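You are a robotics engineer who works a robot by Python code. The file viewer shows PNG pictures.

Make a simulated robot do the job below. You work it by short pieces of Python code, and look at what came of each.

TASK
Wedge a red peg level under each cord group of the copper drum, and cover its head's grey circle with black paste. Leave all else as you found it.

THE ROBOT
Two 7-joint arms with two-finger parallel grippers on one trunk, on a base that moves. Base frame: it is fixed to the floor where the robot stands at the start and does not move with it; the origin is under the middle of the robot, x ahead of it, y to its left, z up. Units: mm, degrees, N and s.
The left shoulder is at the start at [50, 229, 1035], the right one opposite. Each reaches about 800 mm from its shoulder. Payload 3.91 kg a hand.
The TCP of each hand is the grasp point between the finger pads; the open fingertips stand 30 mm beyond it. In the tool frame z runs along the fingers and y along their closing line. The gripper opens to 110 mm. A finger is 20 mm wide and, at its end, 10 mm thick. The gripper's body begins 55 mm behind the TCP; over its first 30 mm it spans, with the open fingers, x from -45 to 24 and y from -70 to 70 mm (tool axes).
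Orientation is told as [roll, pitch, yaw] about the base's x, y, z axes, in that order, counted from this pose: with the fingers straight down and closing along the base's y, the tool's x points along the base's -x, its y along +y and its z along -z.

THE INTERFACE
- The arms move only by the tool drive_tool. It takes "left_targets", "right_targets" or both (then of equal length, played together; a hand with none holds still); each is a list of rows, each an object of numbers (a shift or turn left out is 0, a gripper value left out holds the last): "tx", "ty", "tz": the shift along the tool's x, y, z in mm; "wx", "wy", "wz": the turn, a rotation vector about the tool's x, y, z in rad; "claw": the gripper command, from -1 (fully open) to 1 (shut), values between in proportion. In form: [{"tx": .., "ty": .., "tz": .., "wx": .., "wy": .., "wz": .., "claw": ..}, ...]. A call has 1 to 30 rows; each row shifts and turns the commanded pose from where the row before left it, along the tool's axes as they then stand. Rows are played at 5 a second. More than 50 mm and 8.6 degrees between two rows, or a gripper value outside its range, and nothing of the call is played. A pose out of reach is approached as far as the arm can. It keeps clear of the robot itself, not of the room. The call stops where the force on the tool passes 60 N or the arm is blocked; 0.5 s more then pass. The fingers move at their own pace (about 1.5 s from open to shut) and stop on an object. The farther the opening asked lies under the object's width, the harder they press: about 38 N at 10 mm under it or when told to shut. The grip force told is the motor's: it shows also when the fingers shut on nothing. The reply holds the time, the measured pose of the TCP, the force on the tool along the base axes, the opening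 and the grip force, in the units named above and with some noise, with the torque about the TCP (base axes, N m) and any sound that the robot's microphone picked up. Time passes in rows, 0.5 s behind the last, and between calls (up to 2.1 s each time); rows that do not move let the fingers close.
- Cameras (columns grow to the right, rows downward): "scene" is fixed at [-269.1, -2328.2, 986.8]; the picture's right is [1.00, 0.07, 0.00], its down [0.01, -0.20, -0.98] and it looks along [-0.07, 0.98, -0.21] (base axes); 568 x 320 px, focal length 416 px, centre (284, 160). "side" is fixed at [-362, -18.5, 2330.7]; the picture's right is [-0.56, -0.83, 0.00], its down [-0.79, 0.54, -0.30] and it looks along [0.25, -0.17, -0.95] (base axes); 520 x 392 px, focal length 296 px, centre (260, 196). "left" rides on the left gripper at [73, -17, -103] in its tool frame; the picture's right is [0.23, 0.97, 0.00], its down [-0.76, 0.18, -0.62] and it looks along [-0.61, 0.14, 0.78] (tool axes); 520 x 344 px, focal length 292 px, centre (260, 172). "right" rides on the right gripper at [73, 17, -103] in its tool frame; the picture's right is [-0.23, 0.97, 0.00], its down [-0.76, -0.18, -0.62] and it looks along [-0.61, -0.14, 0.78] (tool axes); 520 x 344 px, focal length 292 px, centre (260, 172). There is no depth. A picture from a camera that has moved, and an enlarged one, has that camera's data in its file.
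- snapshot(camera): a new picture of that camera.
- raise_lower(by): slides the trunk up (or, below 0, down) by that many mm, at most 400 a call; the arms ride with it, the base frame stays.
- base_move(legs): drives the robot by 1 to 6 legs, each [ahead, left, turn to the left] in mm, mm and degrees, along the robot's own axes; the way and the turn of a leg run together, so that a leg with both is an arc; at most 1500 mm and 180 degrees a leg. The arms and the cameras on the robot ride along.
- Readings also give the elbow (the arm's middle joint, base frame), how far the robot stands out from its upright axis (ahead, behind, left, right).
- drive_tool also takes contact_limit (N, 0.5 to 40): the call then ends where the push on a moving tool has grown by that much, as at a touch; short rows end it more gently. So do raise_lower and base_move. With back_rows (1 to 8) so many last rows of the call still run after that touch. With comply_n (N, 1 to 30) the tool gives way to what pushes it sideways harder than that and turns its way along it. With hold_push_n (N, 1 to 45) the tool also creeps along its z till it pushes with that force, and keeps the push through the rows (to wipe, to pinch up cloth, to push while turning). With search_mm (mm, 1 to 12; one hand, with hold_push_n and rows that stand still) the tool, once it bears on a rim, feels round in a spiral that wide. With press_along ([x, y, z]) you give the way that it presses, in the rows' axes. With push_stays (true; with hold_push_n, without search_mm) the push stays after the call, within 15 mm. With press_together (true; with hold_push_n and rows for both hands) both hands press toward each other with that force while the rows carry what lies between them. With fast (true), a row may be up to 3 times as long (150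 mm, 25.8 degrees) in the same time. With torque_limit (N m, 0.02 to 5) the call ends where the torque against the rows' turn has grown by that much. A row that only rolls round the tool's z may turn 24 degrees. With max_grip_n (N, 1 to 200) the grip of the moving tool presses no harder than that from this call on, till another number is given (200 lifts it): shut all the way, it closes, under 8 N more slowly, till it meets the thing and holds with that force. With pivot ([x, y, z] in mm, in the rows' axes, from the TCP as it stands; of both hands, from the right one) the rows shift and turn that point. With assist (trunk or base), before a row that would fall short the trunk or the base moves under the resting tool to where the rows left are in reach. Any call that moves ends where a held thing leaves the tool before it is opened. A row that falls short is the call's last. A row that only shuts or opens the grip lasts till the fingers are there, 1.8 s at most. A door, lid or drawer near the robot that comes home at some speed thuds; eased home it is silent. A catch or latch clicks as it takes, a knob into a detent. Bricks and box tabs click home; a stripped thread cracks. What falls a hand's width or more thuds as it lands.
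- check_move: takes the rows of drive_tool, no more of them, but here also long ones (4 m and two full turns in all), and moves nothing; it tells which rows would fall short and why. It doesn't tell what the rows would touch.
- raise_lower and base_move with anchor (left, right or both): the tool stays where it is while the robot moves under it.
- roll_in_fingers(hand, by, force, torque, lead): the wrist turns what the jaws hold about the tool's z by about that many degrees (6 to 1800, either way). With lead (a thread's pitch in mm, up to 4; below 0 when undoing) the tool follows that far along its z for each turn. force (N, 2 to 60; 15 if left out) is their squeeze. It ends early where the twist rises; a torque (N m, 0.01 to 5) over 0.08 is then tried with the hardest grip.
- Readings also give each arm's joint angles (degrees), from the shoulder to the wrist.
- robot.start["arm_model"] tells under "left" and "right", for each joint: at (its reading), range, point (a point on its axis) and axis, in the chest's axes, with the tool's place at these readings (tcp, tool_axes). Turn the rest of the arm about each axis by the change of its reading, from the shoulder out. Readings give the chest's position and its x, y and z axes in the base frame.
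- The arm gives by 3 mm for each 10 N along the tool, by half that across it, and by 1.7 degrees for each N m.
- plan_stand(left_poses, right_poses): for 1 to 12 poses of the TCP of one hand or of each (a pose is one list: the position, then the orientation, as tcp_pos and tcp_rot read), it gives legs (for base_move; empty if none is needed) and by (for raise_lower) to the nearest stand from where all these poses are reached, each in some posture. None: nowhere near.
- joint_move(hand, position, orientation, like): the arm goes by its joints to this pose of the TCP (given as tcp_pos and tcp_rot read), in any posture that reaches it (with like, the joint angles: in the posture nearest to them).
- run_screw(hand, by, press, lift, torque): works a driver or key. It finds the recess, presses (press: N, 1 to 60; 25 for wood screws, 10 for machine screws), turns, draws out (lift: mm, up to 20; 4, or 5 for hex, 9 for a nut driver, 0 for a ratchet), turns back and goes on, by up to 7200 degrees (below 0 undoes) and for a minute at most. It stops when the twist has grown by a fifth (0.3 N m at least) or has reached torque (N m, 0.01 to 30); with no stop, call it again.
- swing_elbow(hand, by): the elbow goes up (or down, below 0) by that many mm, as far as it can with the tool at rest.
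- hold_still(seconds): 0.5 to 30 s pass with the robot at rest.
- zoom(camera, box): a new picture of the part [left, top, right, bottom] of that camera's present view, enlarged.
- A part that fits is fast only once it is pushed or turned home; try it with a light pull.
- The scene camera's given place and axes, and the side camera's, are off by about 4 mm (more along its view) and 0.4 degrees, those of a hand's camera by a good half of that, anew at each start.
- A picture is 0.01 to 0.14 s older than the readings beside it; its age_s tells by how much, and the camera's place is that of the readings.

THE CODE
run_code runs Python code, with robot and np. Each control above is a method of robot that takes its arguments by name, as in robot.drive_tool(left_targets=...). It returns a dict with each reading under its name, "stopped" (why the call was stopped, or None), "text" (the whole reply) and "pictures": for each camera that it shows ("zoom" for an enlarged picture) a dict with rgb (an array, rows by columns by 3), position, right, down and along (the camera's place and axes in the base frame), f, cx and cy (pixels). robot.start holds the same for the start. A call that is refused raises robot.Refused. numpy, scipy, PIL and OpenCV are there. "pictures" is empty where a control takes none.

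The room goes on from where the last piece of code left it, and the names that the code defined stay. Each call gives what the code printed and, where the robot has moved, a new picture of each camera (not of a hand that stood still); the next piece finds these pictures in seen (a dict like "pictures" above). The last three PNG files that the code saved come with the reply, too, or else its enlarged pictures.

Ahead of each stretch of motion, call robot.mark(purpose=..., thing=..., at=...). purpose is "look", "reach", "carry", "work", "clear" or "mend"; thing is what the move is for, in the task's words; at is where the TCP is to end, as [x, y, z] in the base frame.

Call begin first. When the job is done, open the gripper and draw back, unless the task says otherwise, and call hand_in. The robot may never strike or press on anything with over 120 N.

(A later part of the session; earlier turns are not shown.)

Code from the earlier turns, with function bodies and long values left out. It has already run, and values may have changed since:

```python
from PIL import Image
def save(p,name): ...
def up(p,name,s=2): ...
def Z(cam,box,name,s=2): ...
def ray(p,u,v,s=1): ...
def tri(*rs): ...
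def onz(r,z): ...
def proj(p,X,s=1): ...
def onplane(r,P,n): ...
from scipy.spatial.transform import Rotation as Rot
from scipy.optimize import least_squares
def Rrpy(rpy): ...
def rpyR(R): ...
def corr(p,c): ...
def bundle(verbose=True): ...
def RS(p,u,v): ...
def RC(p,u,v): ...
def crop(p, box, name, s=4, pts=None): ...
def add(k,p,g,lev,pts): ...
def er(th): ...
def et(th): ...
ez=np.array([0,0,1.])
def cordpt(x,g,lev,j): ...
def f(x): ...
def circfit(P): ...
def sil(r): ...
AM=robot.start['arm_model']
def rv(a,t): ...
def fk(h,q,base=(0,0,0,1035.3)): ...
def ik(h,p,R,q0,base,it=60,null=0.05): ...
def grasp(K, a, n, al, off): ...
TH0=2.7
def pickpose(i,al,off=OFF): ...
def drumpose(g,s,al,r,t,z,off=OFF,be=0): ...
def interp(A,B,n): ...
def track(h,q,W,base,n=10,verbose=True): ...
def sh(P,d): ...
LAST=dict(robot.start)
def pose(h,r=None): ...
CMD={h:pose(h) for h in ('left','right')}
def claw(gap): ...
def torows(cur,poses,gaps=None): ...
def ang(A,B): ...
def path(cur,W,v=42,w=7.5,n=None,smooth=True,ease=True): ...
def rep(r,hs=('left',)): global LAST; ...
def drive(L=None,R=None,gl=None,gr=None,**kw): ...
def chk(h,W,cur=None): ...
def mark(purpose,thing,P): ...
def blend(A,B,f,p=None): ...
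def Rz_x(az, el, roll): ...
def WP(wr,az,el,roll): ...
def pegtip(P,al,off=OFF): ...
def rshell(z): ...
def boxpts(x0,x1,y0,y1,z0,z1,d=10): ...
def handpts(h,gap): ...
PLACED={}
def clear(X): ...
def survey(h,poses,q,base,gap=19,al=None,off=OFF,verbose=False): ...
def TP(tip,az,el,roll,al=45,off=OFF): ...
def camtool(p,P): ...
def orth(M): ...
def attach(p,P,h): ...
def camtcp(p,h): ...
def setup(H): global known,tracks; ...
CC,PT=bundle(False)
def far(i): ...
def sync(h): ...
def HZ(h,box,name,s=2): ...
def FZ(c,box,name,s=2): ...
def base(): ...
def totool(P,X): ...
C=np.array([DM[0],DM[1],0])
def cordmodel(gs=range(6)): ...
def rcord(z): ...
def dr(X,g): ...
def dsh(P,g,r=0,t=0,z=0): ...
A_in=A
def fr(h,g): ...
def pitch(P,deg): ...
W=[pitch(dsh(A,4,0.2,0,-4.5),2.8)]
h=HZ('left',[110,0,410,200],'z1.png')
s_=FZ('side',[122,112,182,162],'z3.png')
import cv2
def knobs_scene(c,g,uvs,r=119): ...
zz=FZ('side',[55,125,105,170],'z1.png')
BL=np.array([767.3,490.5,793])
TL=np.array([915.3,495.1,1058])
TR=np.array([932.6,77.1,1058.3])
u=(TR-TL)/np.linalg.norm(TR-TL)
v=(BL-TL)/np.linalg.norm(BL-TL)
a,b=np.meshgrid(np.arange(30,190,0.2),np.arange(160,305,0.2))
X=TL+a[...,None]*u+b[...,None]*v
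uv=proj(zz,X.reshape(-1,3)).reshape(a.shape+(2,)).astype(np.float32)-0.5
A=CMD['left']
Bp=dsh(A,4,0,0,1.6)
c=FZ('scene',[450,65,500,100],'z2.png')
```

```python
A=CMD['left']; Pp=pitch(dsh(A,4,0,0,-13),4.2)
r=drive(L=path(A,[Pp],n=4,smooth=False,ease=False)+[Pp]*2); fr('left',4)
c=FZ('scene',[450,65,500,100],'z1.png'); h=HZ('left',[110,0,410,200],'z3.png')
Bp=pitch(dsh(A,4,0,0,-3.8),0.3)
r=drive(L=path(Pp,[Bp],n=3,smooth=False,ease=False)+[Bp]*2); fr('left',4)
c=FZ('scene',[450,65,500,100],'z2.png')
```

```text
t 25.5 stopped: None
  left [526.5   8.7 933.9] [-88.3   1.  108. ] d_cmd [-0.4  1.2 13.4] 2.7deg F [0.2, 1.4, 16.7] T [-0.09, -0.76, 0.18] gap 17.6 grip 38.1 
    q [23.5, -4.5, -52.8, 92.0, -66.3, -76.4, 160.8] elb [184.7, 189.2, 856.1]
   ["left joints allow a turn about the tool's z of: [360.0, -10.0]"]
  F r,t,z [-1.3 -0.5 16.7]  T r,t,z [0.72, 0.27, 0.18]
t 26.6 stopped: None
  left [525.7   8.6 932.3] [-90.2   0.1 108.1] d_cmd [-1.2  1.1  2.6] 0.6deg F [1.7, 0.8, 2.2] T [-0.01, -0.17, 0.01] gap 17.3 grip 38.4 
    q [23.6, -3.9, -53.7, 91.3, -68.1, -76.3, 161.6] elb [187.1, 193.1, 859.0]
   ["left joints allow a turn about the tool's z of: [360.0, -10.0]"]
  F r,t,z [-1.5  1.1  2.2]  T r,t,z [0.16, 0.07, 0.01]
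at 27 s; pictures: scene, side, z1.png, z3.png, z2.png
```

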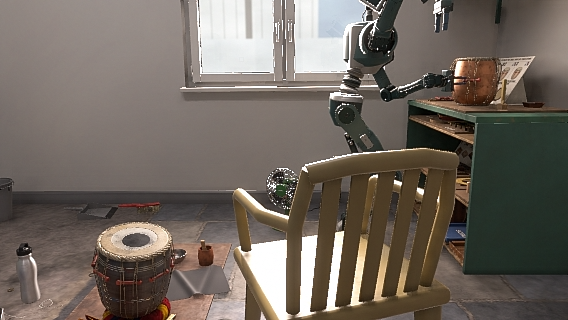

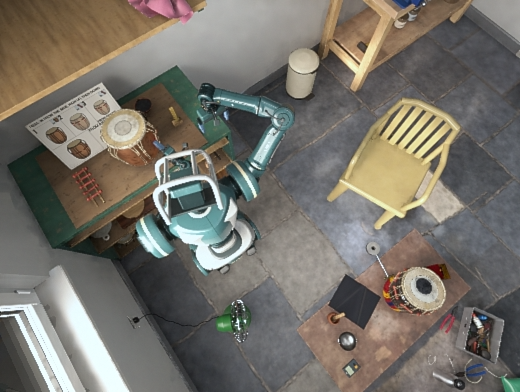

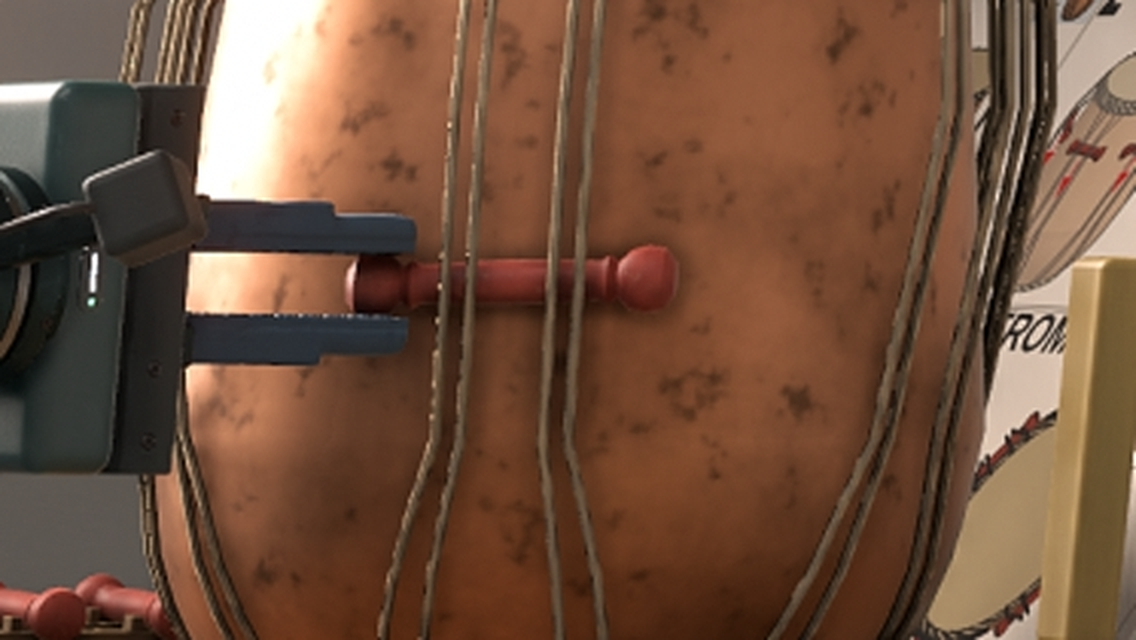

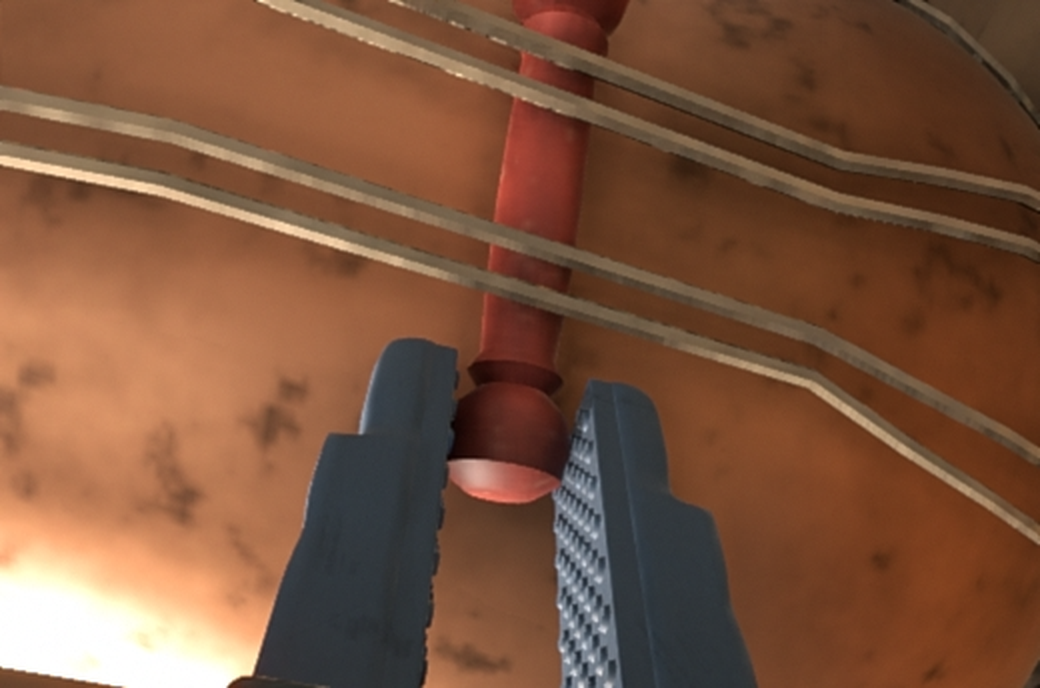

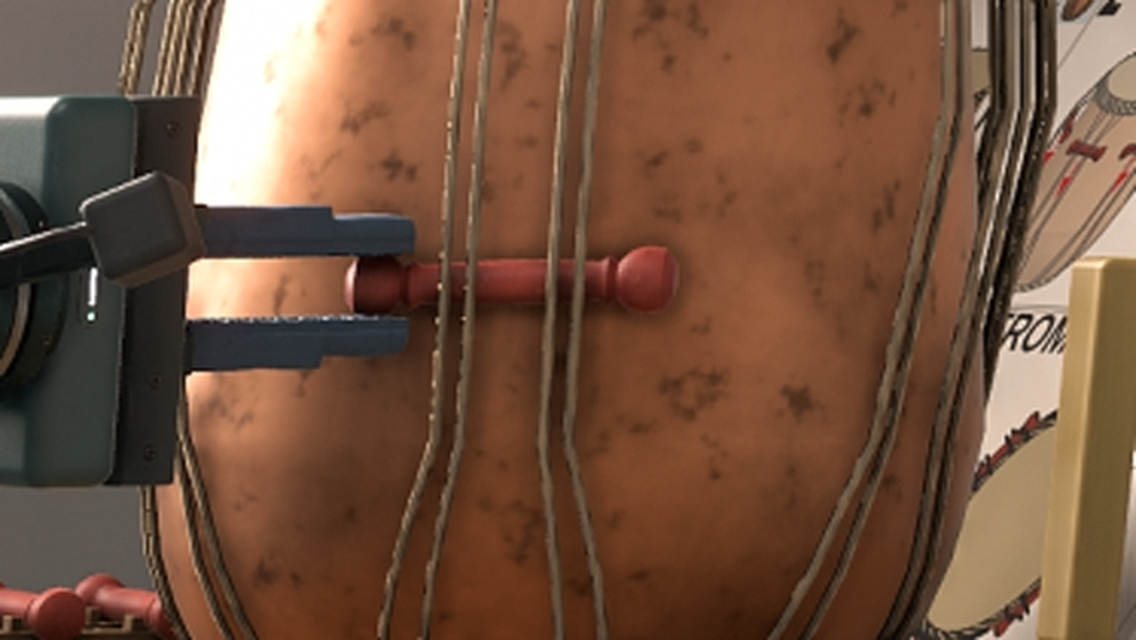

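```python
def back(P,d): return (P[0]-P[1][:,2]*d,P[1])
A=CMD['left']; Bp=dsh(A,4,0,0,0.8)
mark('clear','red peg',back(Bp,28))
r=drive(L=[Bp,Bp]+path(Bp,[back(Bp,28)],v=18),gl=33)
PLACED[4]=933
c=FZ('scene',[450,65,500,100],'z1.png'); h=HZ('left',[110,0,410,200],'z2.png')
def far_pose(i,al): return pickpose(i,al,(-2,0,23.7))
def seq(i,g,s,al):
    P=far_pose(i,al)
    return [sh(P,[0,8,40]),P,sh(P,[0,0,45]),drumpose(g,s,al,150,115,985),drumpose(g,s,al,117.5,80,998),drumpose(g,s,al,117.5,0,998),drumpose(g,s,al,119,0,920),back(drumpose(g,s,al,119,0,932),30)]
for shift in ([130,70,0],):
    Bn=(shift[0],shift[1],0,1134.5)
    q=np.array([70,70,-75,70,130,-85,85.])
    for i,g,s,al in [(1,3,-1,40),(2,2,-1,60),(3,1,1,55)]:
        S=seq(i,g,s,al); print(i,g); q,_=track('left',q,[(str(k),w) for k,w in enumerate(S)],Bn)
    for i in (4,5): print(i,ik('left',*far_pose(i,85),q,Bn)[:2])
    ret=[TP([490,45,940],-15,14,70),TP([470,75,925],-38,28,48),TP([450,215,900],-62,42,22)]
    chk('left',ret+[sh(w,-np.array(shift)) for w in seq(1,3,-1,40)+seq(2,2,-1,60)+seq(3,1,1,55)])
```

```text
t 28.3 stopped: None
  left [499.7  -1.9 930.9] [-89.9   0.1 107.9] d_cmd [-0.5 -0.9  0.3] 0.3deg F [0.8, 0.5, 0.8] T [0.0, -0.01, -0.01] gap 33.4 grip 0.1 
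    q [21.4, -3.9, -56.6, 94.5, -69.5, -79.3, 160.6] elb [173.7, 190.4, 852.7]
   ["left joints allow a turn about the tool's z of: [360.0, -10.0]"]
1 3
0 err 0/0 [ 53.  77. -71.  71. 139. -81.  73.] elb [ 255.  597. 1087.] wr [535. 649. 989.]
1 err 0/0 [ 45.  73. -65.  69. 137. -79.  70.] elb [ 262.  590. 1064.] wr [535. 641. 949.]
2 err 0/0 [ 43.  76. -57.  74. 135. -82.  77.] elb [ 249.  596. 1077.] wr [535. 641. 994.]
3 err 92/92 [ 131.  121. -147.  143.  155.  -12.  -15.] elb [  76.  569. 1023.] wr [ 342.  429. 1035.]
4 err 169/0 [ 108.   82. -146.  141.   95.   30.   59.] elb [ 235.  605. 1135.] wr [368. 372. 998.]
5 err 0/0 [  80.   65. -117.  142.  125.   40.   28.] elb [ 324.  572. 1099.] wr [371. 292. 998.]
6 err 0/0 [  59.   61. -109.  132.  107.   40.   35.] elb [ 318.  562. 1043.] wr [370. 292. 920.]
7 err 0/0 [  52.   69. -103.  136.  102.   36.   36.] elb [ 279.  581. 1051.] wr [350. 314. 932.]
2 2
0 err 0/0 [  98.   71. -120.   76.  131.  -69.   84.] elb [ 297.  587. 1141.] wr [ 579.  594. 1036.]
1 err 0/0 [  81.   70. -104.   74.  126.  -68.   84.] elb [ 301.  584. 1110.] wr [579. 586. 996.]
2 err 0/0 [ 80.  73. -94.  78. 121. -74.  89.] elb [ 288.  590. 1114.] wr [ 579.  586. 1041.]
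3 err 0/0 [ 55.  46. -50.  54. 154. -87.  -4.] elb [ 373.  511. 1014.] wr [672. 527. 985.]
4 err 0/0 [ 44.  40. -29.  67. 137. -82.   8.] elb [361. 492. 971.] wr [660. 481. 998.]
5 err 0/0 [ 27.  40. -16.  91. 130. -74.  17.] elb [306. 493. 927.] wr [593. 438. 998.]
6 err 0/0 [ 21.  32. -13.  83. 124. -81.   8.] elb [293. 462. 895.] wr [592. 439. 920.]
7 err 0/0 [ 21.  33.  -8.  82. 124. -86.  10.] elb [292. 467. 898.] wr [590. 469. 932.]
3 1
0 err 0/0 [ 47.  55. -33.  59.  96. -96.  87.] elb [ 327.  547. 1019.] wr [ 620.  612. 1027.]
1 err 0/0 [ 46.  55. -39.  57.  98. -90.  84.] elb [ 327.  544. 1013.] wr [620. 604. 987.]
2 err 0/0 [ 50.  58. -43.  61. 102. -92.  88.] elb [ 324.  556. 1035.] wr [ 620.  604. 1032.]
3 err 2/2 [ 27.  68. -37.  92. 163. -67. 172.] elb [ 253.  581. 1027.] wr [545. 521. 985.]
4 err 6/6 [ 40.  66. -50.  95. 164. -59. 172.] elb [ 280.  576. 1034.] wr [561. 476. 998.]
5 err 8/8 [ 56.  54. -64.  80. 164. -60. 172.] elb [ 350.  538. 1031.] wr [632. 439. 998.]
6 err 5/0 [ 43.  46. -52.  71. 155. -66. 170.] elb [346. 509. 977.] wr [633. 440. 920.]
7 err 1/1 [ 42.  48. -47.  71. 153. -70. 172.] elb [336. 519. 980.] wr [629. 470. 932.]
4 (array([ 69.1,  52.8, -75.5,  63.7,  84.8, -81.3, 102. ]), 0.0013372442587350375)
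5 (array([ 100.1,  -23. ,  -83.8,    2. ,   91.5,  -92.9, -172. ]), 557.8039115325837)
left hand would fall short: row 25 (row 25: joint 5, 7 at its end (1 is at the shoulder); short by 71.0 mm and 1.0 degrees; another posture of the arm reaches the last pose; with assist the robot looks for a place from which the rows are in reach)
at 28 s; pictures: scene, left, side, z1.png, z2.png
```

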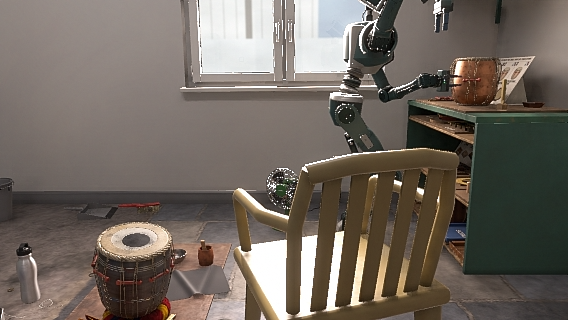

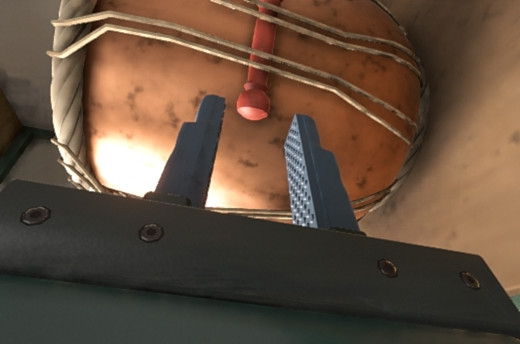

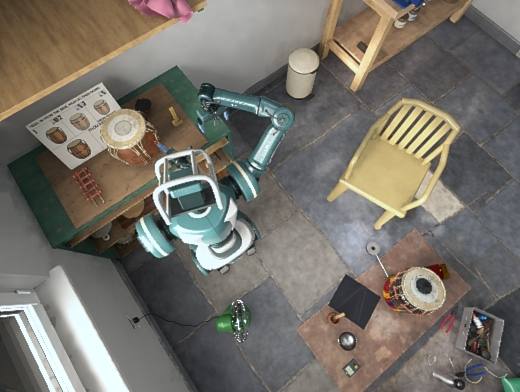

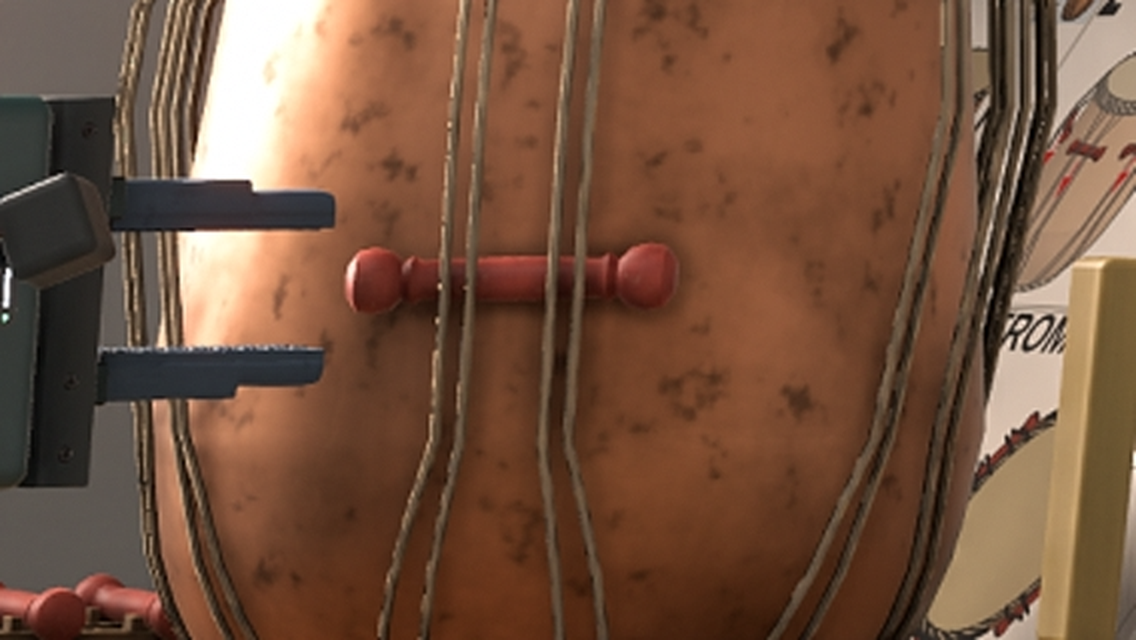

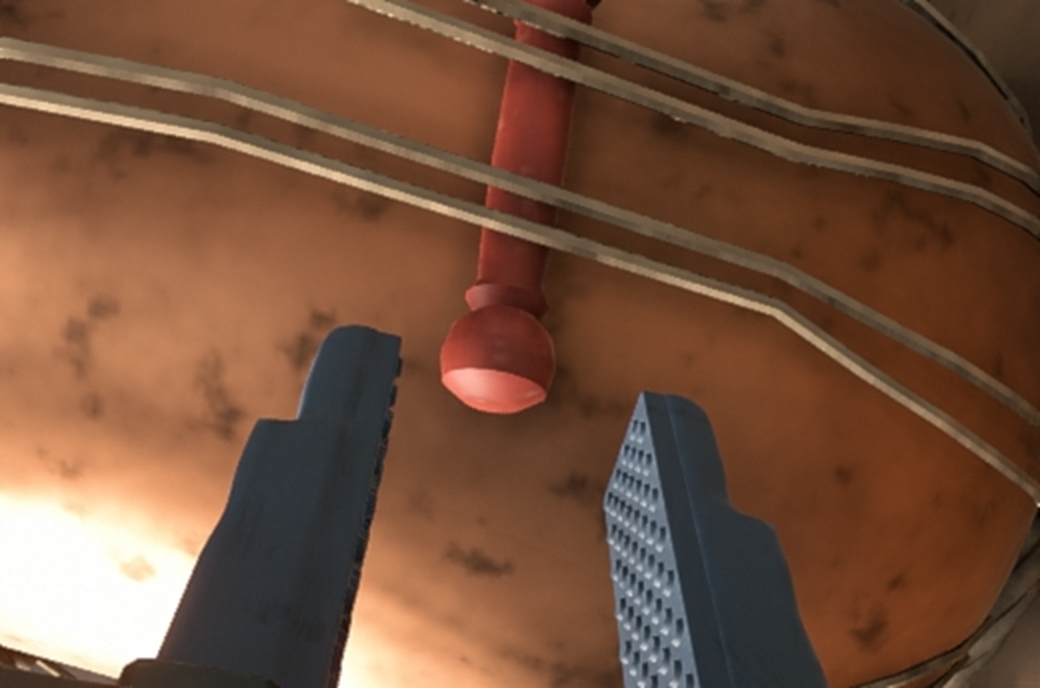

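```python
def best(h,P,B,q0,p=8):
    L=AM[h]['L']
    def f(q):
        X,R,pts,ax=fk(h,q,B); m=np.minimum(q-L[:,0],L[:,1]-q)
        return np.r_[(X-P[0]),Rot.from_matrix(R@P[1].T).as_rotvec()*200,np.exp(-m/12)*0.7]
    s=least_squares(f,np.array(q0,float),max_nfev=40); q=s.x
    return q,np.linalg.norm(s.fun[:6]),np.minimum(q-L[:,0],L[:,1]-q).min()
for B in [(130,70,0,1135),(130,30,0,1135),(130,70,0,1200)]:
  for al in (35,45,60,75):
    for be in (7,14):
        o=[]
        for t,z in ((80,998),(0,998),(0,925)):
            q,e,m=best('left',drumpose(1,1,al,117.5,t,z,be=be),B,[56,54,-64,80,150,-60,160]); o.append((round(e),round(m)))
        print(B,al,be,o,q.round(0))
```

```text
(130, 70, 0, 1135) 35 7 [(0, 1), (0, 0), (0, 6)] [ 34.  56. -50.  95. 156. -32. 166.]
(130, 70, 0, 1135) 35 14 [(0, 3), (0, 2), (0, 7)] [ 40.  59. -57.  97. 155. -29. 165.]
(130, 70, 0, 1135) 45 7 [(0, 0), (0, -1), (0, 5)] [ 43.  54. -57.  85. 157. -46. 167.]
(130, 70, 0, 1135) 45 14 [(0, 2), (0, 1), (0, 6)] [ 49.  57. -64.  88. 155. -43. 166.]
(130, 70, 0, 1135) 60 7 [(0, 0), (0, -1), (0, 4)] [ 54.  47. -64.  69. 156. -68. 168.]
(130, 70, 0, 1135) 60 14 [(0, 1), (0, 0), (0, 5)] [ 60.  50. -72.  73. 155. -64. 167.]
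(130, 70, 0, 1135) 75 7 [(0, 0), (0, 0), (0, 6)] [ 62.  36. -68.  48. 153. -91. 166.]
(130, 70, 0, 1135) 75 14 [(0, 1), (0, 1), (0, 6)] [ 67.  39. -76.  53. 153. -86. 166.]
(130, 30, 0, 1135) 35 7 [(0, 1), (0, 0), (0, 6)] [ 31.  58. -44.  91. 156. -39. 166.]
(130, 30, 0, 1135) 35 14 [(0, 3), (0, 2), (0, 8)] [ 35.  61. -50.  93. 154. -36. 164.]
(130, 30, 0, 1135) 45 7 [(0, 1), (0, 0), (0, 5)] [ 40.  56. -52.  82. 156. -53. 167.]
(130, 30, 0, 1135) 45 14 [(0, 2), (0, 1), (0, 7)] [ 46.  59. -58.  84. 155. -50. 165.]
(130, 30, 0, 1135) 60 7 [(0, 0), (0, -1), (0, 5)] [ 53.  49. -61.  65. 155. -75. 167.]
(130, 30, 0, 1135) 60 14 [(0, 2), (0, 1), (0, 6)] [ 58.  52. -68.  68. 154. -70. 166.]
(130, 30, 0, 1135) 75 7 [(0, 1), (0, 0), (0, 7)] [ 62.  37. -66.  42. 151. -98. 165.]
(130, 30, 0, 1135) 75 14 [(0, 2), (0, 2), (0, 8)] [ 66.  40. -73.  48. 151. -92. 164.]
(130, 70, 0, 1200) 35 7 [(0, 7), (0, 5), (0, 11)] [ 26.  48. -43.  85. 151. -38. 161.]
(130, 70, 0, 1200) 35 14 [(0, 8), (0, 7), (0, 12)] [ 29.  51. -48.  88. 149. -34. 160.]
(130, 70, 0, 1200) 45 7 [(0, 5), (0, 4), (0, 10)] [ 34.  47. -50.  76. 151. -52. 162.]
(130, 70, 0, 1200) 45 14 [(0, 7), (0, 6), (0, 11)] [ 38.  50. -55.  80. 150. -47. 161.]
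(130, 70, 0, 1200) 60 7 [(0, 5), (0, 4), (0, 10)] [ 46.  40. -57.  59. 150. -73. 162.]
(130, 70, 0, 1200) 60 14 [(0, 6), (0, 5), (0, 11)] [ 50.  44. -64.  64. 149. -68. 161.]
(130, 70, 0, 1200) 75 7 [(0, 5), (0, 5), (0, 13)] [ 57.  27. -61.  32. 144. -98. 159.]
(130, 70, 0, 1200) 75 14 [(0, 6), (0, 6), (0, 13)] [ 59.  32. -68.  41. 145. -90. 159.]
at 28 s; pictures: none, as the robot has not moved
```

```python
shift=np.array([140,70,0.])
P=far_pose(1,40); pre=sh(P,[0,8,65])
W=[TP([510,22,932],-8,12,74),TP([472,70,925],-36,28,48),TP([450,215,895],-64,40,22),sh(pre,-shift)]
pp=path(CMD['left'],W,v=34,w=7.2)
rr=chk('left',pp); survey('left',pp,LAST['left_joint angles'],base(),33)
if 'every row' in rr['text']:
    mark('reach','red peg',P)
    r=drive(L=pp)
    if not r['stopped']:
        r=robot.base_move(legs=[[140,70,0]]); CMD['left']=pre; rep(r); sync('left'); sync('right'); print(base(),r['stands out'])
        h=HZ('left',[150,0,350,160],'z1.png')
        print(proj(h,np.array([far(1),far(1)-et(TH0)*73.6]),2))
```

```text
every row is in reach
n 19 ikerr 0 near: [('fing-shell', 30, 0), ('fing-cord', 25, 2), ('fing-peg', 20, 0)] 
  qmin [ -2.  -1. -55.  76. -67. -96.  86.] qmax [ 18.  67.  -1. 139. 116. -52. 158.]
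t 32.6 stopped: None
  left [399.  433.5 894.8] [-0.2 49.9 92.9] d_cmd [-2.5 -0.5  2.9] 0.4deg F [-0.6, -0.4, -0.2] T [0.01, -0.01, -0.02] gap 33.4 grip 0.0 
    q [15.6, 70.4, -14.4, 76.6, 120.9, -92.0, 85.0] elb [96.1, 519.1, 1036.4]
   ["left joints allow a turn about the tool's z of: [260.0, -90.0]"]
t 34.3 stopped: None
  left [540.4 502.8 893.5] [-0.1 49.8 93. ] d_cmd [-1.1 -1.2  1.6] 0.4deg F [-0.1, 0.4, -0.1] T [0.02, 0.01, -0.02] gap 33.4 grip 0.0 
    q [15.5, 70.4, -14.4, 76.8, 120.8, -91.9, 85.1] elb [236.1, 588.9, 1038.8]
(139.1, 71.0, -0.0, 1134.2) [455.0, 295.0, 630.0, 522.0]
[[485.9 653.4]
 [554.9 262.3]]
at 34 s; pictures: scene, right, left, side, z1.png
```

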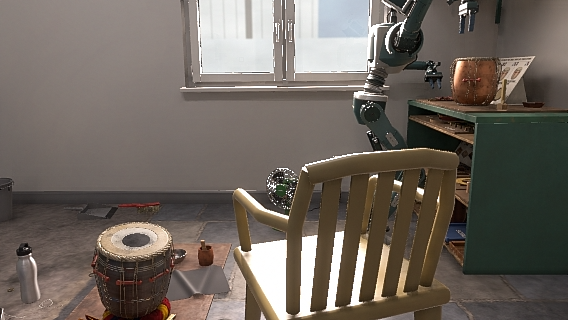

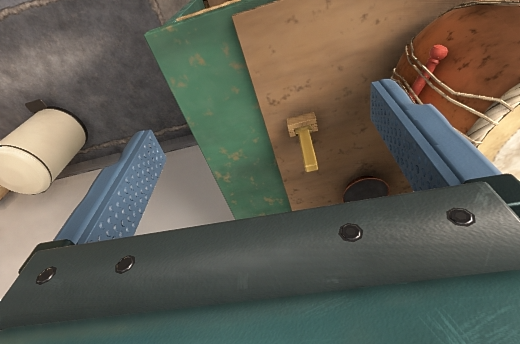

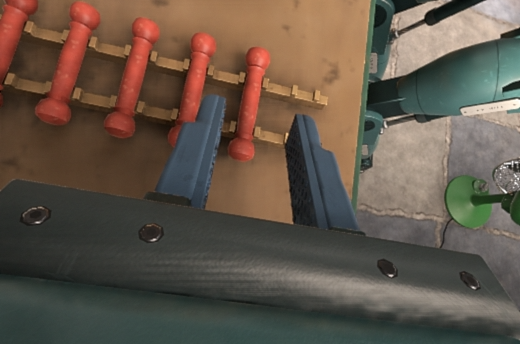

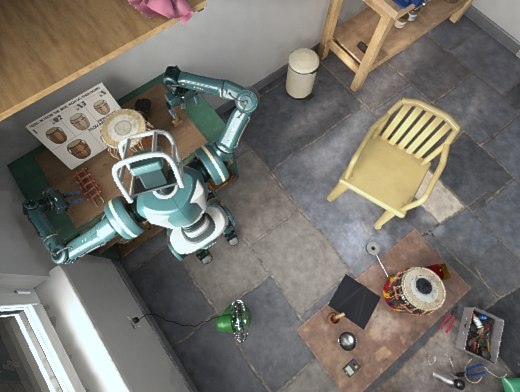

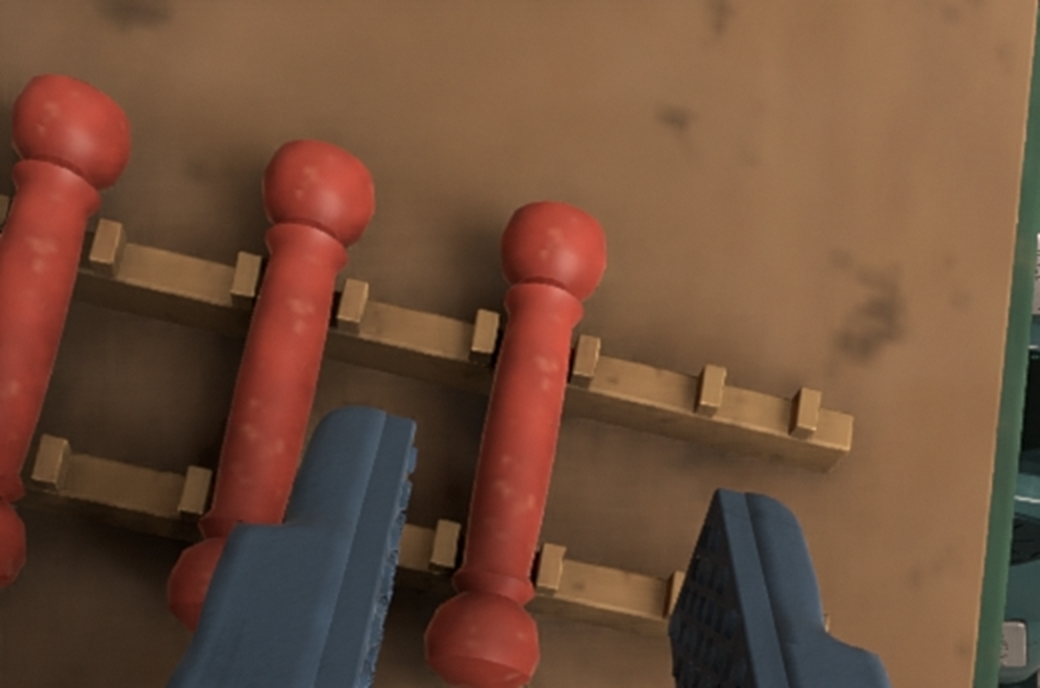

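```python
def locate(p,obs,s=2,prior=1.5):
    # shift of the camera (hence of the hand) that best explains known points
    def f(d):
        q=dict(p); q['position']=p['position']+d
        return np.concatenate([(proj(q,np.array(X),s)[0]-uv)*((np.array(X)-q['position'])@q['along'])/q['f']/s/0.35 for X,uv in obs]+[d/prior])
    r=least_squares(f,np.zeros(3)); print('hand is off its reading by',r.x,'res',(r.fun[:-3]*0.35).round(1)); return r.x
def near(i): return far(i)-et(TH0)*73.7
d=locate(h,[(far(1),(482,643)),(near(1),(554,251)),(near(2),(318,192)),(near(3),(72,131))])
print('camtcp-reading',camtcp(seen['left'],'left')[0]-pose('left')[0],'fk',fk('left',LAST['left_joint angles'],base())[0]-pose('left')[0])
r_sp=HZ('right',[260,95,350,185],'z3.png'); r_all=corr(attach(seen['right'],pose('right'),'right'),CC['right'])
CMD['left']=sh(pose('left'),d)
P=far_pose(1,40)
r=drive(L=path(CMD['left'],[P],v=20)+[P],gl=[None]*len(path(CMD['left'],[P],v=20))+[0])
h=HZ('left',[170,0,370,170],'z1.png'); c=FZ('scene',[405,70,455,105],'z2.png')
print(proj(corr(attach(Z('left',[170,0,370,170],'z1.png'),P,'left'),CC['left']),np.array([far(1),far(2)]),2))
```

```text
hand is off its reading by [-0.8  1.5 -0.7] res [ 0.3 -0.1 -0.2 -0.   0.1  0.1 -0.2  0.1]
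camtcp-reading [-1.8 -0.2 -1.4] fk [-1.3  1.5 -0.5]
t 36.4 stopped: None
  left [542.8 494.3 830.1] [-0.2 50.  92.4] d_cmd [ 1.3 -1.7  3.2] 0.2deg F [1.2, -0.5, 0.7] T [-0.04, 0.0, 0.0] gap 17.2 grip 38.4 
    q [15.4, 63.9, -17.8, 71.6, 115.8, -89.4, 79.4] elb [247.5, 574.1, 1000.9]
   ["left joints allow a turn about the tool's z of: [250.0, -90.0]"]
[[464.1 536.7]
 [113.7 465. ]]
at 36 s; pictures: scene, left, side, z3.png, z2.png, z1.png
```

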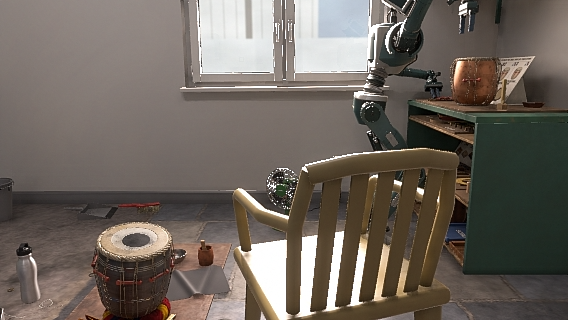

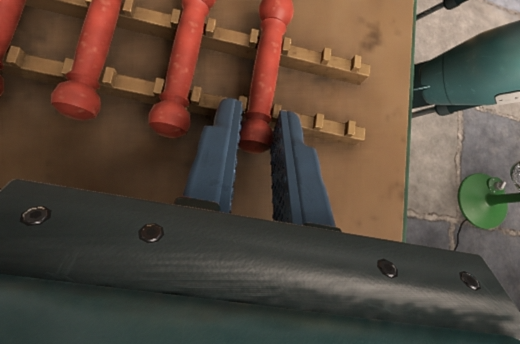

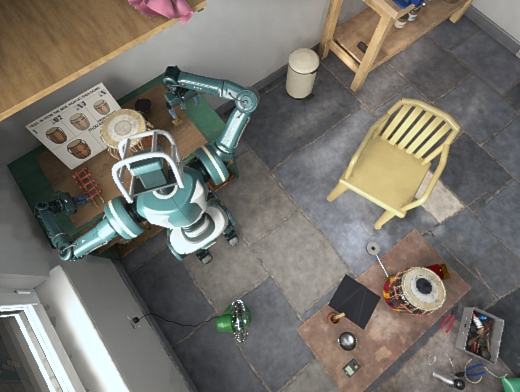

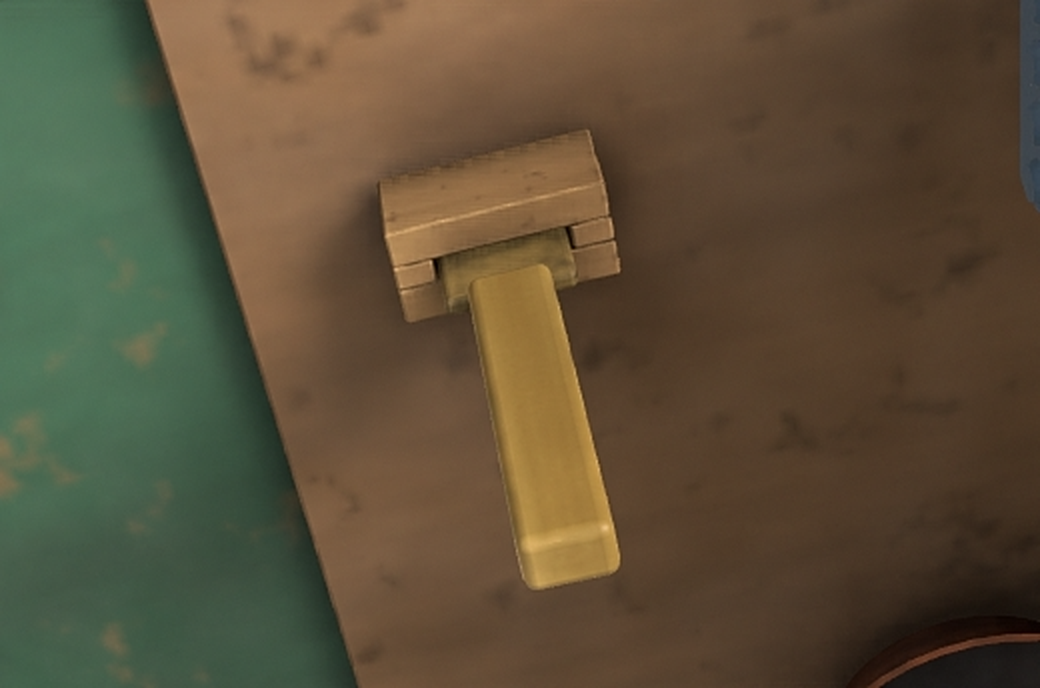

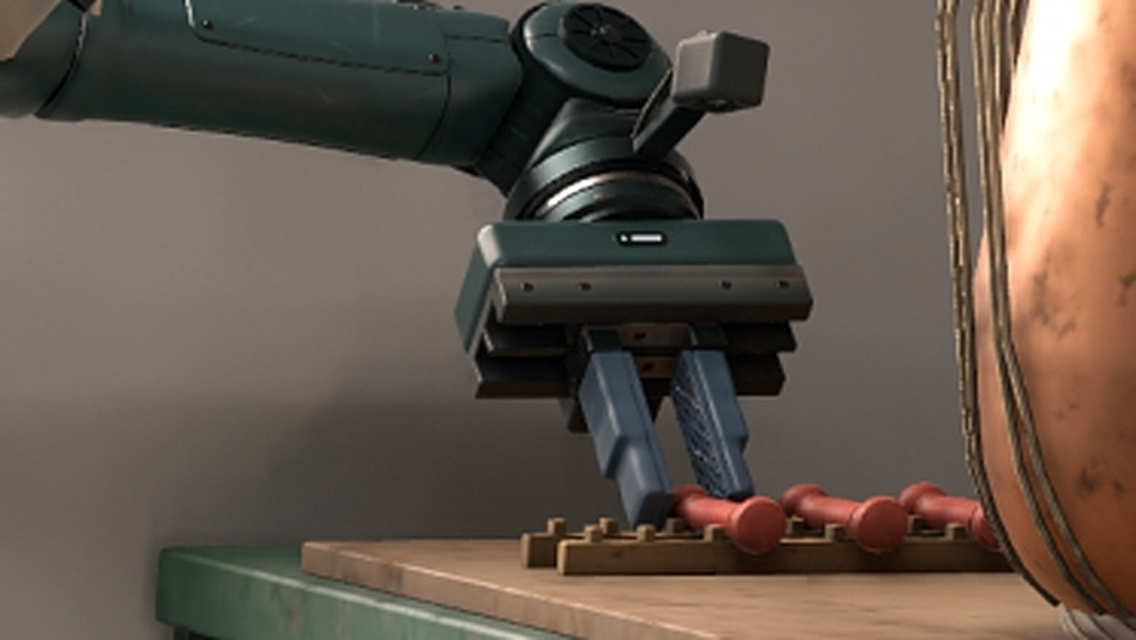

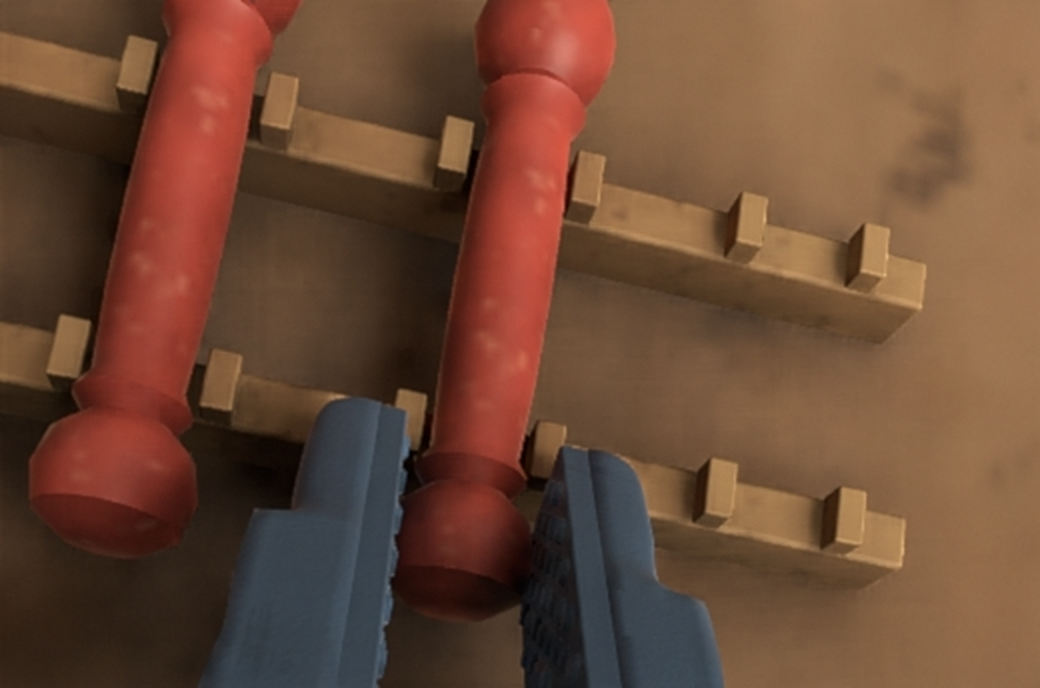

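```python
Pg=pose('left'); print('knob in tool',totool(Pg,far(1)))
off1=(-4.8,0,24.6); al=40
T0=drumpose(3,-1,al,118,80,998,off1,be=5)
mark('carry','red peg',T0)
r=robot.raise_lower(by=65); CMD['left']=sh(CMD['left'],[0,0,65]); rep(r); sync('left'); sync('right')
tail=[T0,drumpose(3,-1,al,117.5,0,998,off1,be=5),drumpose(3,-1,al,119,0,915,off1,be=5),back(drumpose(3,-1,al,119,0,932,off1,be=5),30)]
mid=[blend(CMD['left'],T0,0.6,[475,345,965])]
pp=path(CMD['left'],mid+[T0],v=36)
rr=chk('left',pp+tail[1:]); survey('left',pp,LAST['left_joint angles'],base(),19,al,off1,verbose=True)
```

```text
knob in tool [-5.5  1.2 24.4]
t 37.8 stopped: None
  left [542.5 494.1 892.3] [-0.2 49.9 92.5] d_cmd [ 1.  -1.9  0.4] 0.2deg F [0.6, 0.2, -1.0] T [-0.03, -0.03, -0.02] gap 17.2 grip 37.8 
    q [15.6, 64.0, -18.3, 71.5, 115.9, -89.3, 79.2] elb [244.5, 573.5, 1068.2]
every row is in reach
0 [533.2 483.6 898.7] [  8.  67. -14.  78. 119. -83.  78.] 0 [ 227.  582. 1079.]
1 [517.9 464.2 910.1] [ -8.  72.  -5.  89. 125. -72.  73.] 0 [ 196.  594. 1103.]
2 [504.6 444.2 920.9] [-27.  74.  10.  99. 128. -63.  69.] 0 [ 171.  599. 1121.]
3 [493.6 423.7 931.3] [-38.  70.  22. 107. 124. -58.  67.] 0 [ 143.  592. 1110.]
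4 [485.  402.7 941.2] [-41.  63.  27. 114. 119. -55.  66.] 0 [ 118.  580. 1090.]
5 [479.  381.2 950.6] [-42.  58.  28. 120. 115. -52.  64.] 0 [  98.  566. 1072.]
6 [475.6 359.4 959.5] [-42.  53.  28. 125. 111. -49.  61.] 0 [  84.  552. 1055.]
7 [475.1 337.2 967.9] [-41.  49.  25. 129. 107. -45.  58.] 0 [  76.  538. 1039.]
8 [476.1 314.3 975.8] [-39.  45.  22. 132. 103. -42.  54.] 0 [  71.  524. 1023.]
9 [478.7 290.7 983.3] [-37.  42.  17. 134. 100. -38.  50.] 0 [  70.  510. 1007.]
10 [483.2 266.6 990.4] [-34.  38.  12. 136.  96. -34.  44.] 0 [ 73. 494. 990.]
11 [490.  241.9 996.9] [-30.  35.   6. 136.  93. -31.  38.] 0 [ 81. 477. 971.]
12 [493.8 230.7 999.7] [-28.  33.   3. 135.  92. -30.  35.] 0 [ 85. 468. 963.]
n 13 ikerr 0 near: [('fing-cord', 29, 12), ('peg-shell', 12, 12), ('peg-cord', 18, 12)] 
  qmin [-42.  33. -14.  78.  92. -83.  35.] qmax [  8.  74.  28. 136. 128. -30.  78.]
at 38 s; pictures: scene, right, left, side
```

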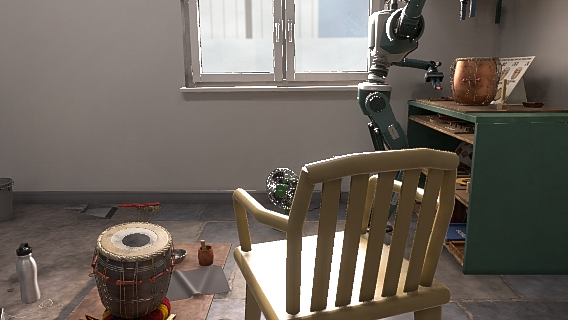

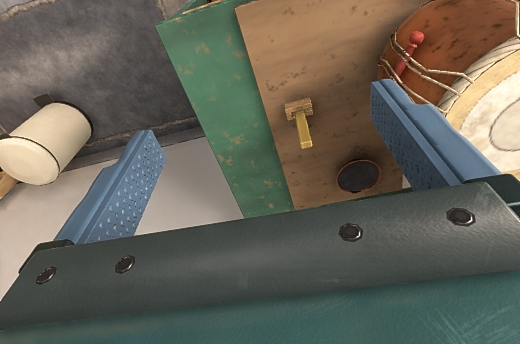

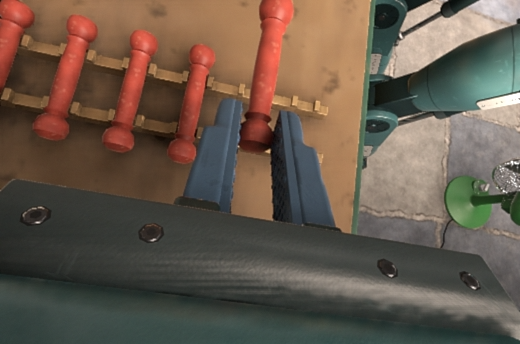

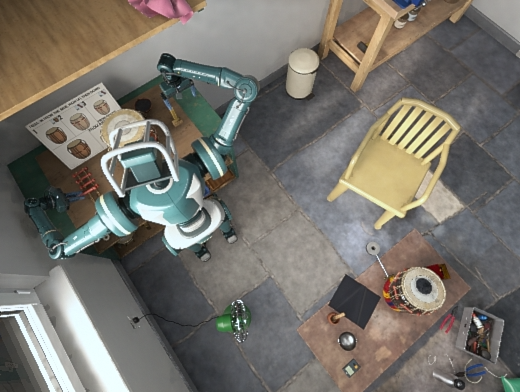

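```python
r_sp2=HZ('right',[265,80,395,205],'z3.png')
r=drive(L=pp)
h=HZ('left',[110,0,410,200],'z1.png'); c=FZ('scene',[425,50,475,85],'z2.png')
def pegpts(P,al,off): return (np.array(off)+np.array([0,73.4])[:,None]*np.array([np.sin(np.radians(al)),0,np.cos(np.radians(al))]))@P[1].T+P[0]
K=pegpts(pose('left'),al,off1); print([dr(k,3) for k in K],proj(c,K,2),proj(h,K,2))
print('camtcp-reading',camtcp(seen['left'],'left')[0]-pose('left')[0],'fk',fk('left',LAST['left_joint angles'],base())[0]-pose('left')[0])
```

```text
t 41.0 stopped: None
  left [ 492.9  231.1 1001.8] [-86.9   4.   42.9] d_cmd [-0.9  0.4  2.1] 0.2deg F [0.4, 0.9, 0.7] T [0.0, 0.01, -0.04] gap 17.2 grip 38.4 
    q [-28.2, 33.5, 3.3, 135.9, 91.8, -29.7, 36.2] elb [85.5, 467.4, 962.4]
   ["left joints allow a turn about the tool's z of: [210.0, -190.0]"]
[array([ 118.9, -117.1, 1000.1]), array([ 118.8,  -43.7, 1000.4])] [[509.2 326.7]
 [595.7 324.6]] [[502.7 469.2]
 [572.   39.8]]
camtcp-reading [  48.1  263.1 -108.9] fk [ 0.8 -0.1  2.1]
at 41 s; pictures: scene, left, side, z3.png, z1.png, z2.png
```

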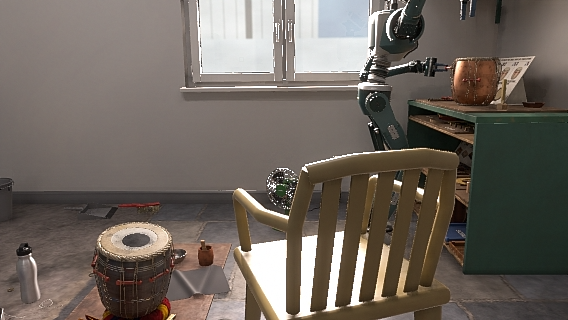

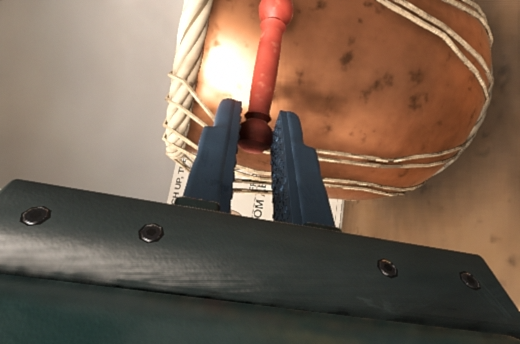

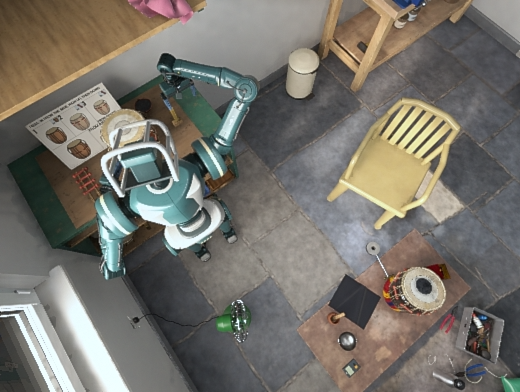

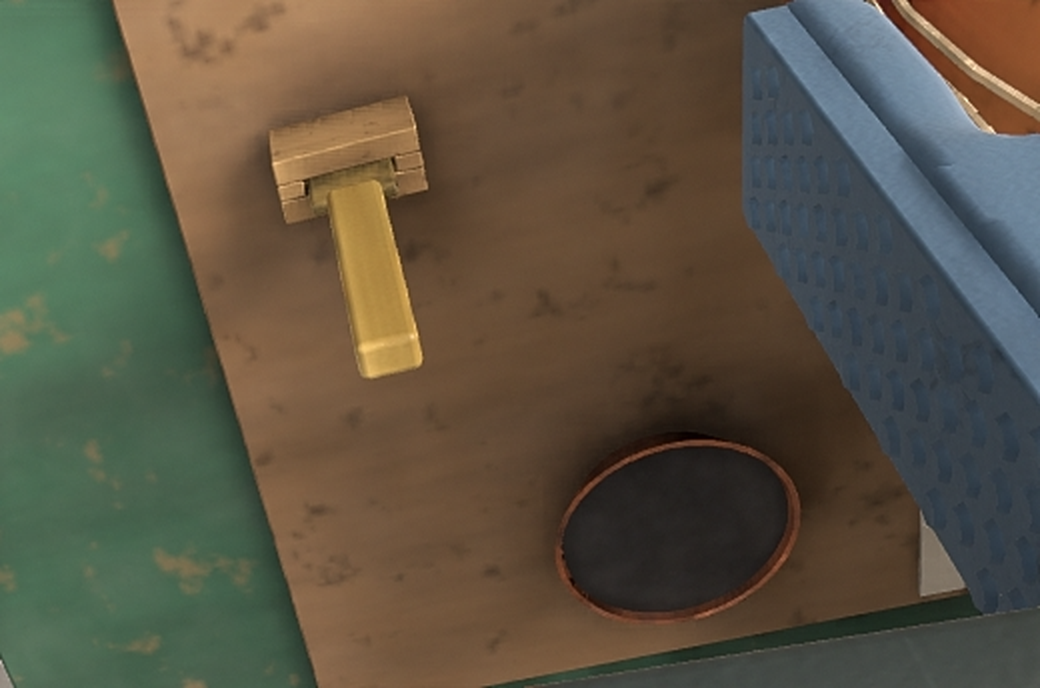

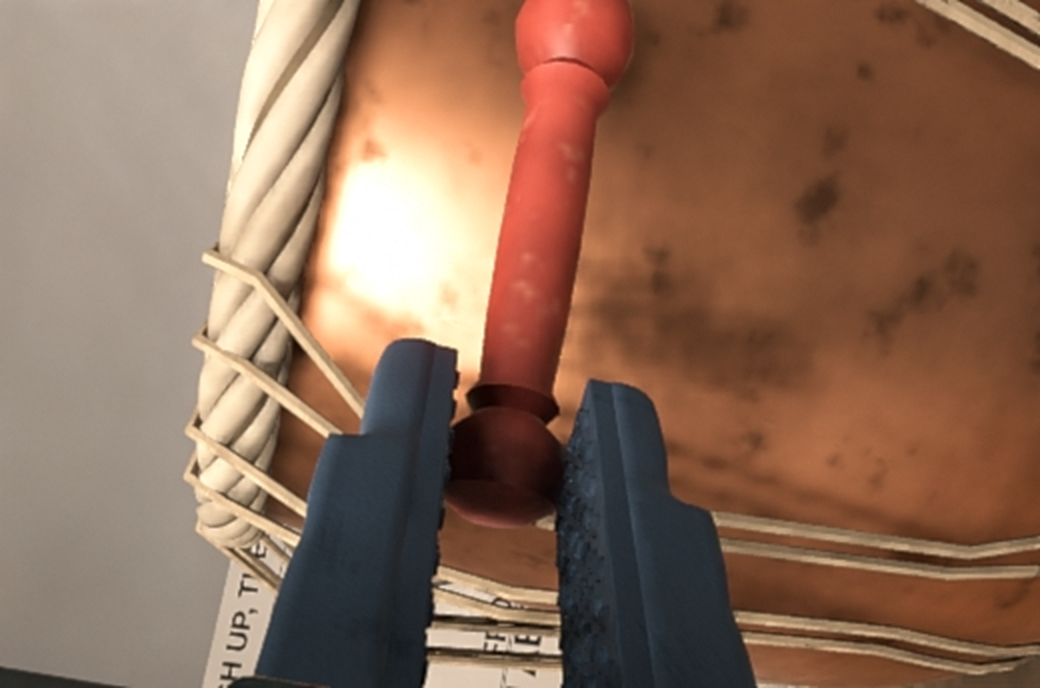

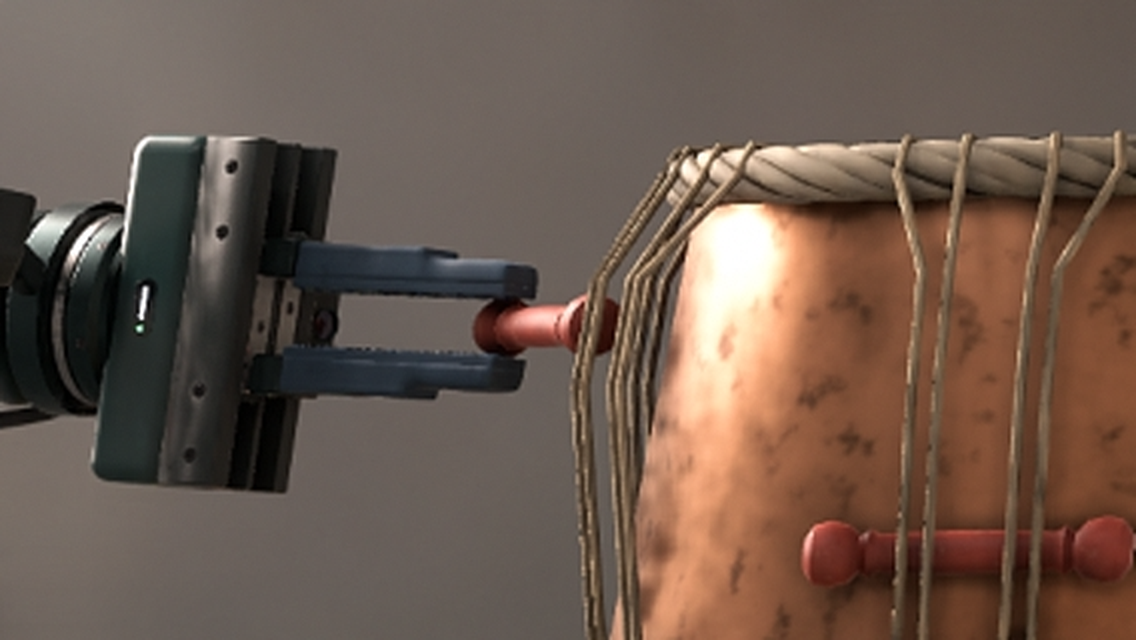

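```python
Kf=tri(ray(c,593,325,2),ray(h,575,33,2)); Kh=tri(ray(c,503,327,2),ray(h,504,467,2)); print(dr(Kf[0],3),dr(Kh[0],3),Kf[1],Kh[1])
def slide_in(hand,g,s,k,zend=943):
    # k: free knob (r,t,z) now
    A=CMD[hand]; dt=-s*36.7-k[1]
    W=[dsh(A,g,117.4-k[0],-s*10,998-k[2]),dsh(A,g,117.4-k[0],dt+s*3,998-k[2]),dsh(A,g,117.5-k[0],dt,992-k[2]),dsh(A,g,118.8-k[0],dt,zend-k[2])]
    mark('work','red peg',W[-1]); pp=path(A,W,v=6,smooth=False)
    r=drive(**{'L' if hand=='left' else 'R':pp},contact_limit=4); fr(hand,g); return r
r=slide_in('left',3,-1,dr(Kf[0],3))
h=HZ('left',[110,0,410,200],'z1.png'); c=FZ('scene',[425,62,475,97],'z2.png')
```

```text
[ 119.9  -43.2 1000.3] [ 120.8 -117.4 1000.3] [0.024445699368281264, 0.024445699368243878] [0.11721511679594411, 0.11721511679577343]
t 46.9 stopped: None
  left [498.8 151.5 944.2] [-86.9   4.   42.9] d_cmd [0.1 0.6 1.8] 0.2deg F [0.2, 0.3, -0.1] T [0.0, -0.01, 0.0] gap 17.2 grip 37.8 
    q [-21.0, 27.5, -17.9, 127.8, 76.4, -20.2, 36.0] elb [108.6, 436.3, 935.6]
   ["left joints allow a turn about the tool's z of: [360.0, -150.0]"]
  F r,t,z [-0.2 -0.3 -0.1]  T r,t,z [0.0, 0.01, 0.0]
at 47 s; pictures: scene, left, side, z1.png, z2.png
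```

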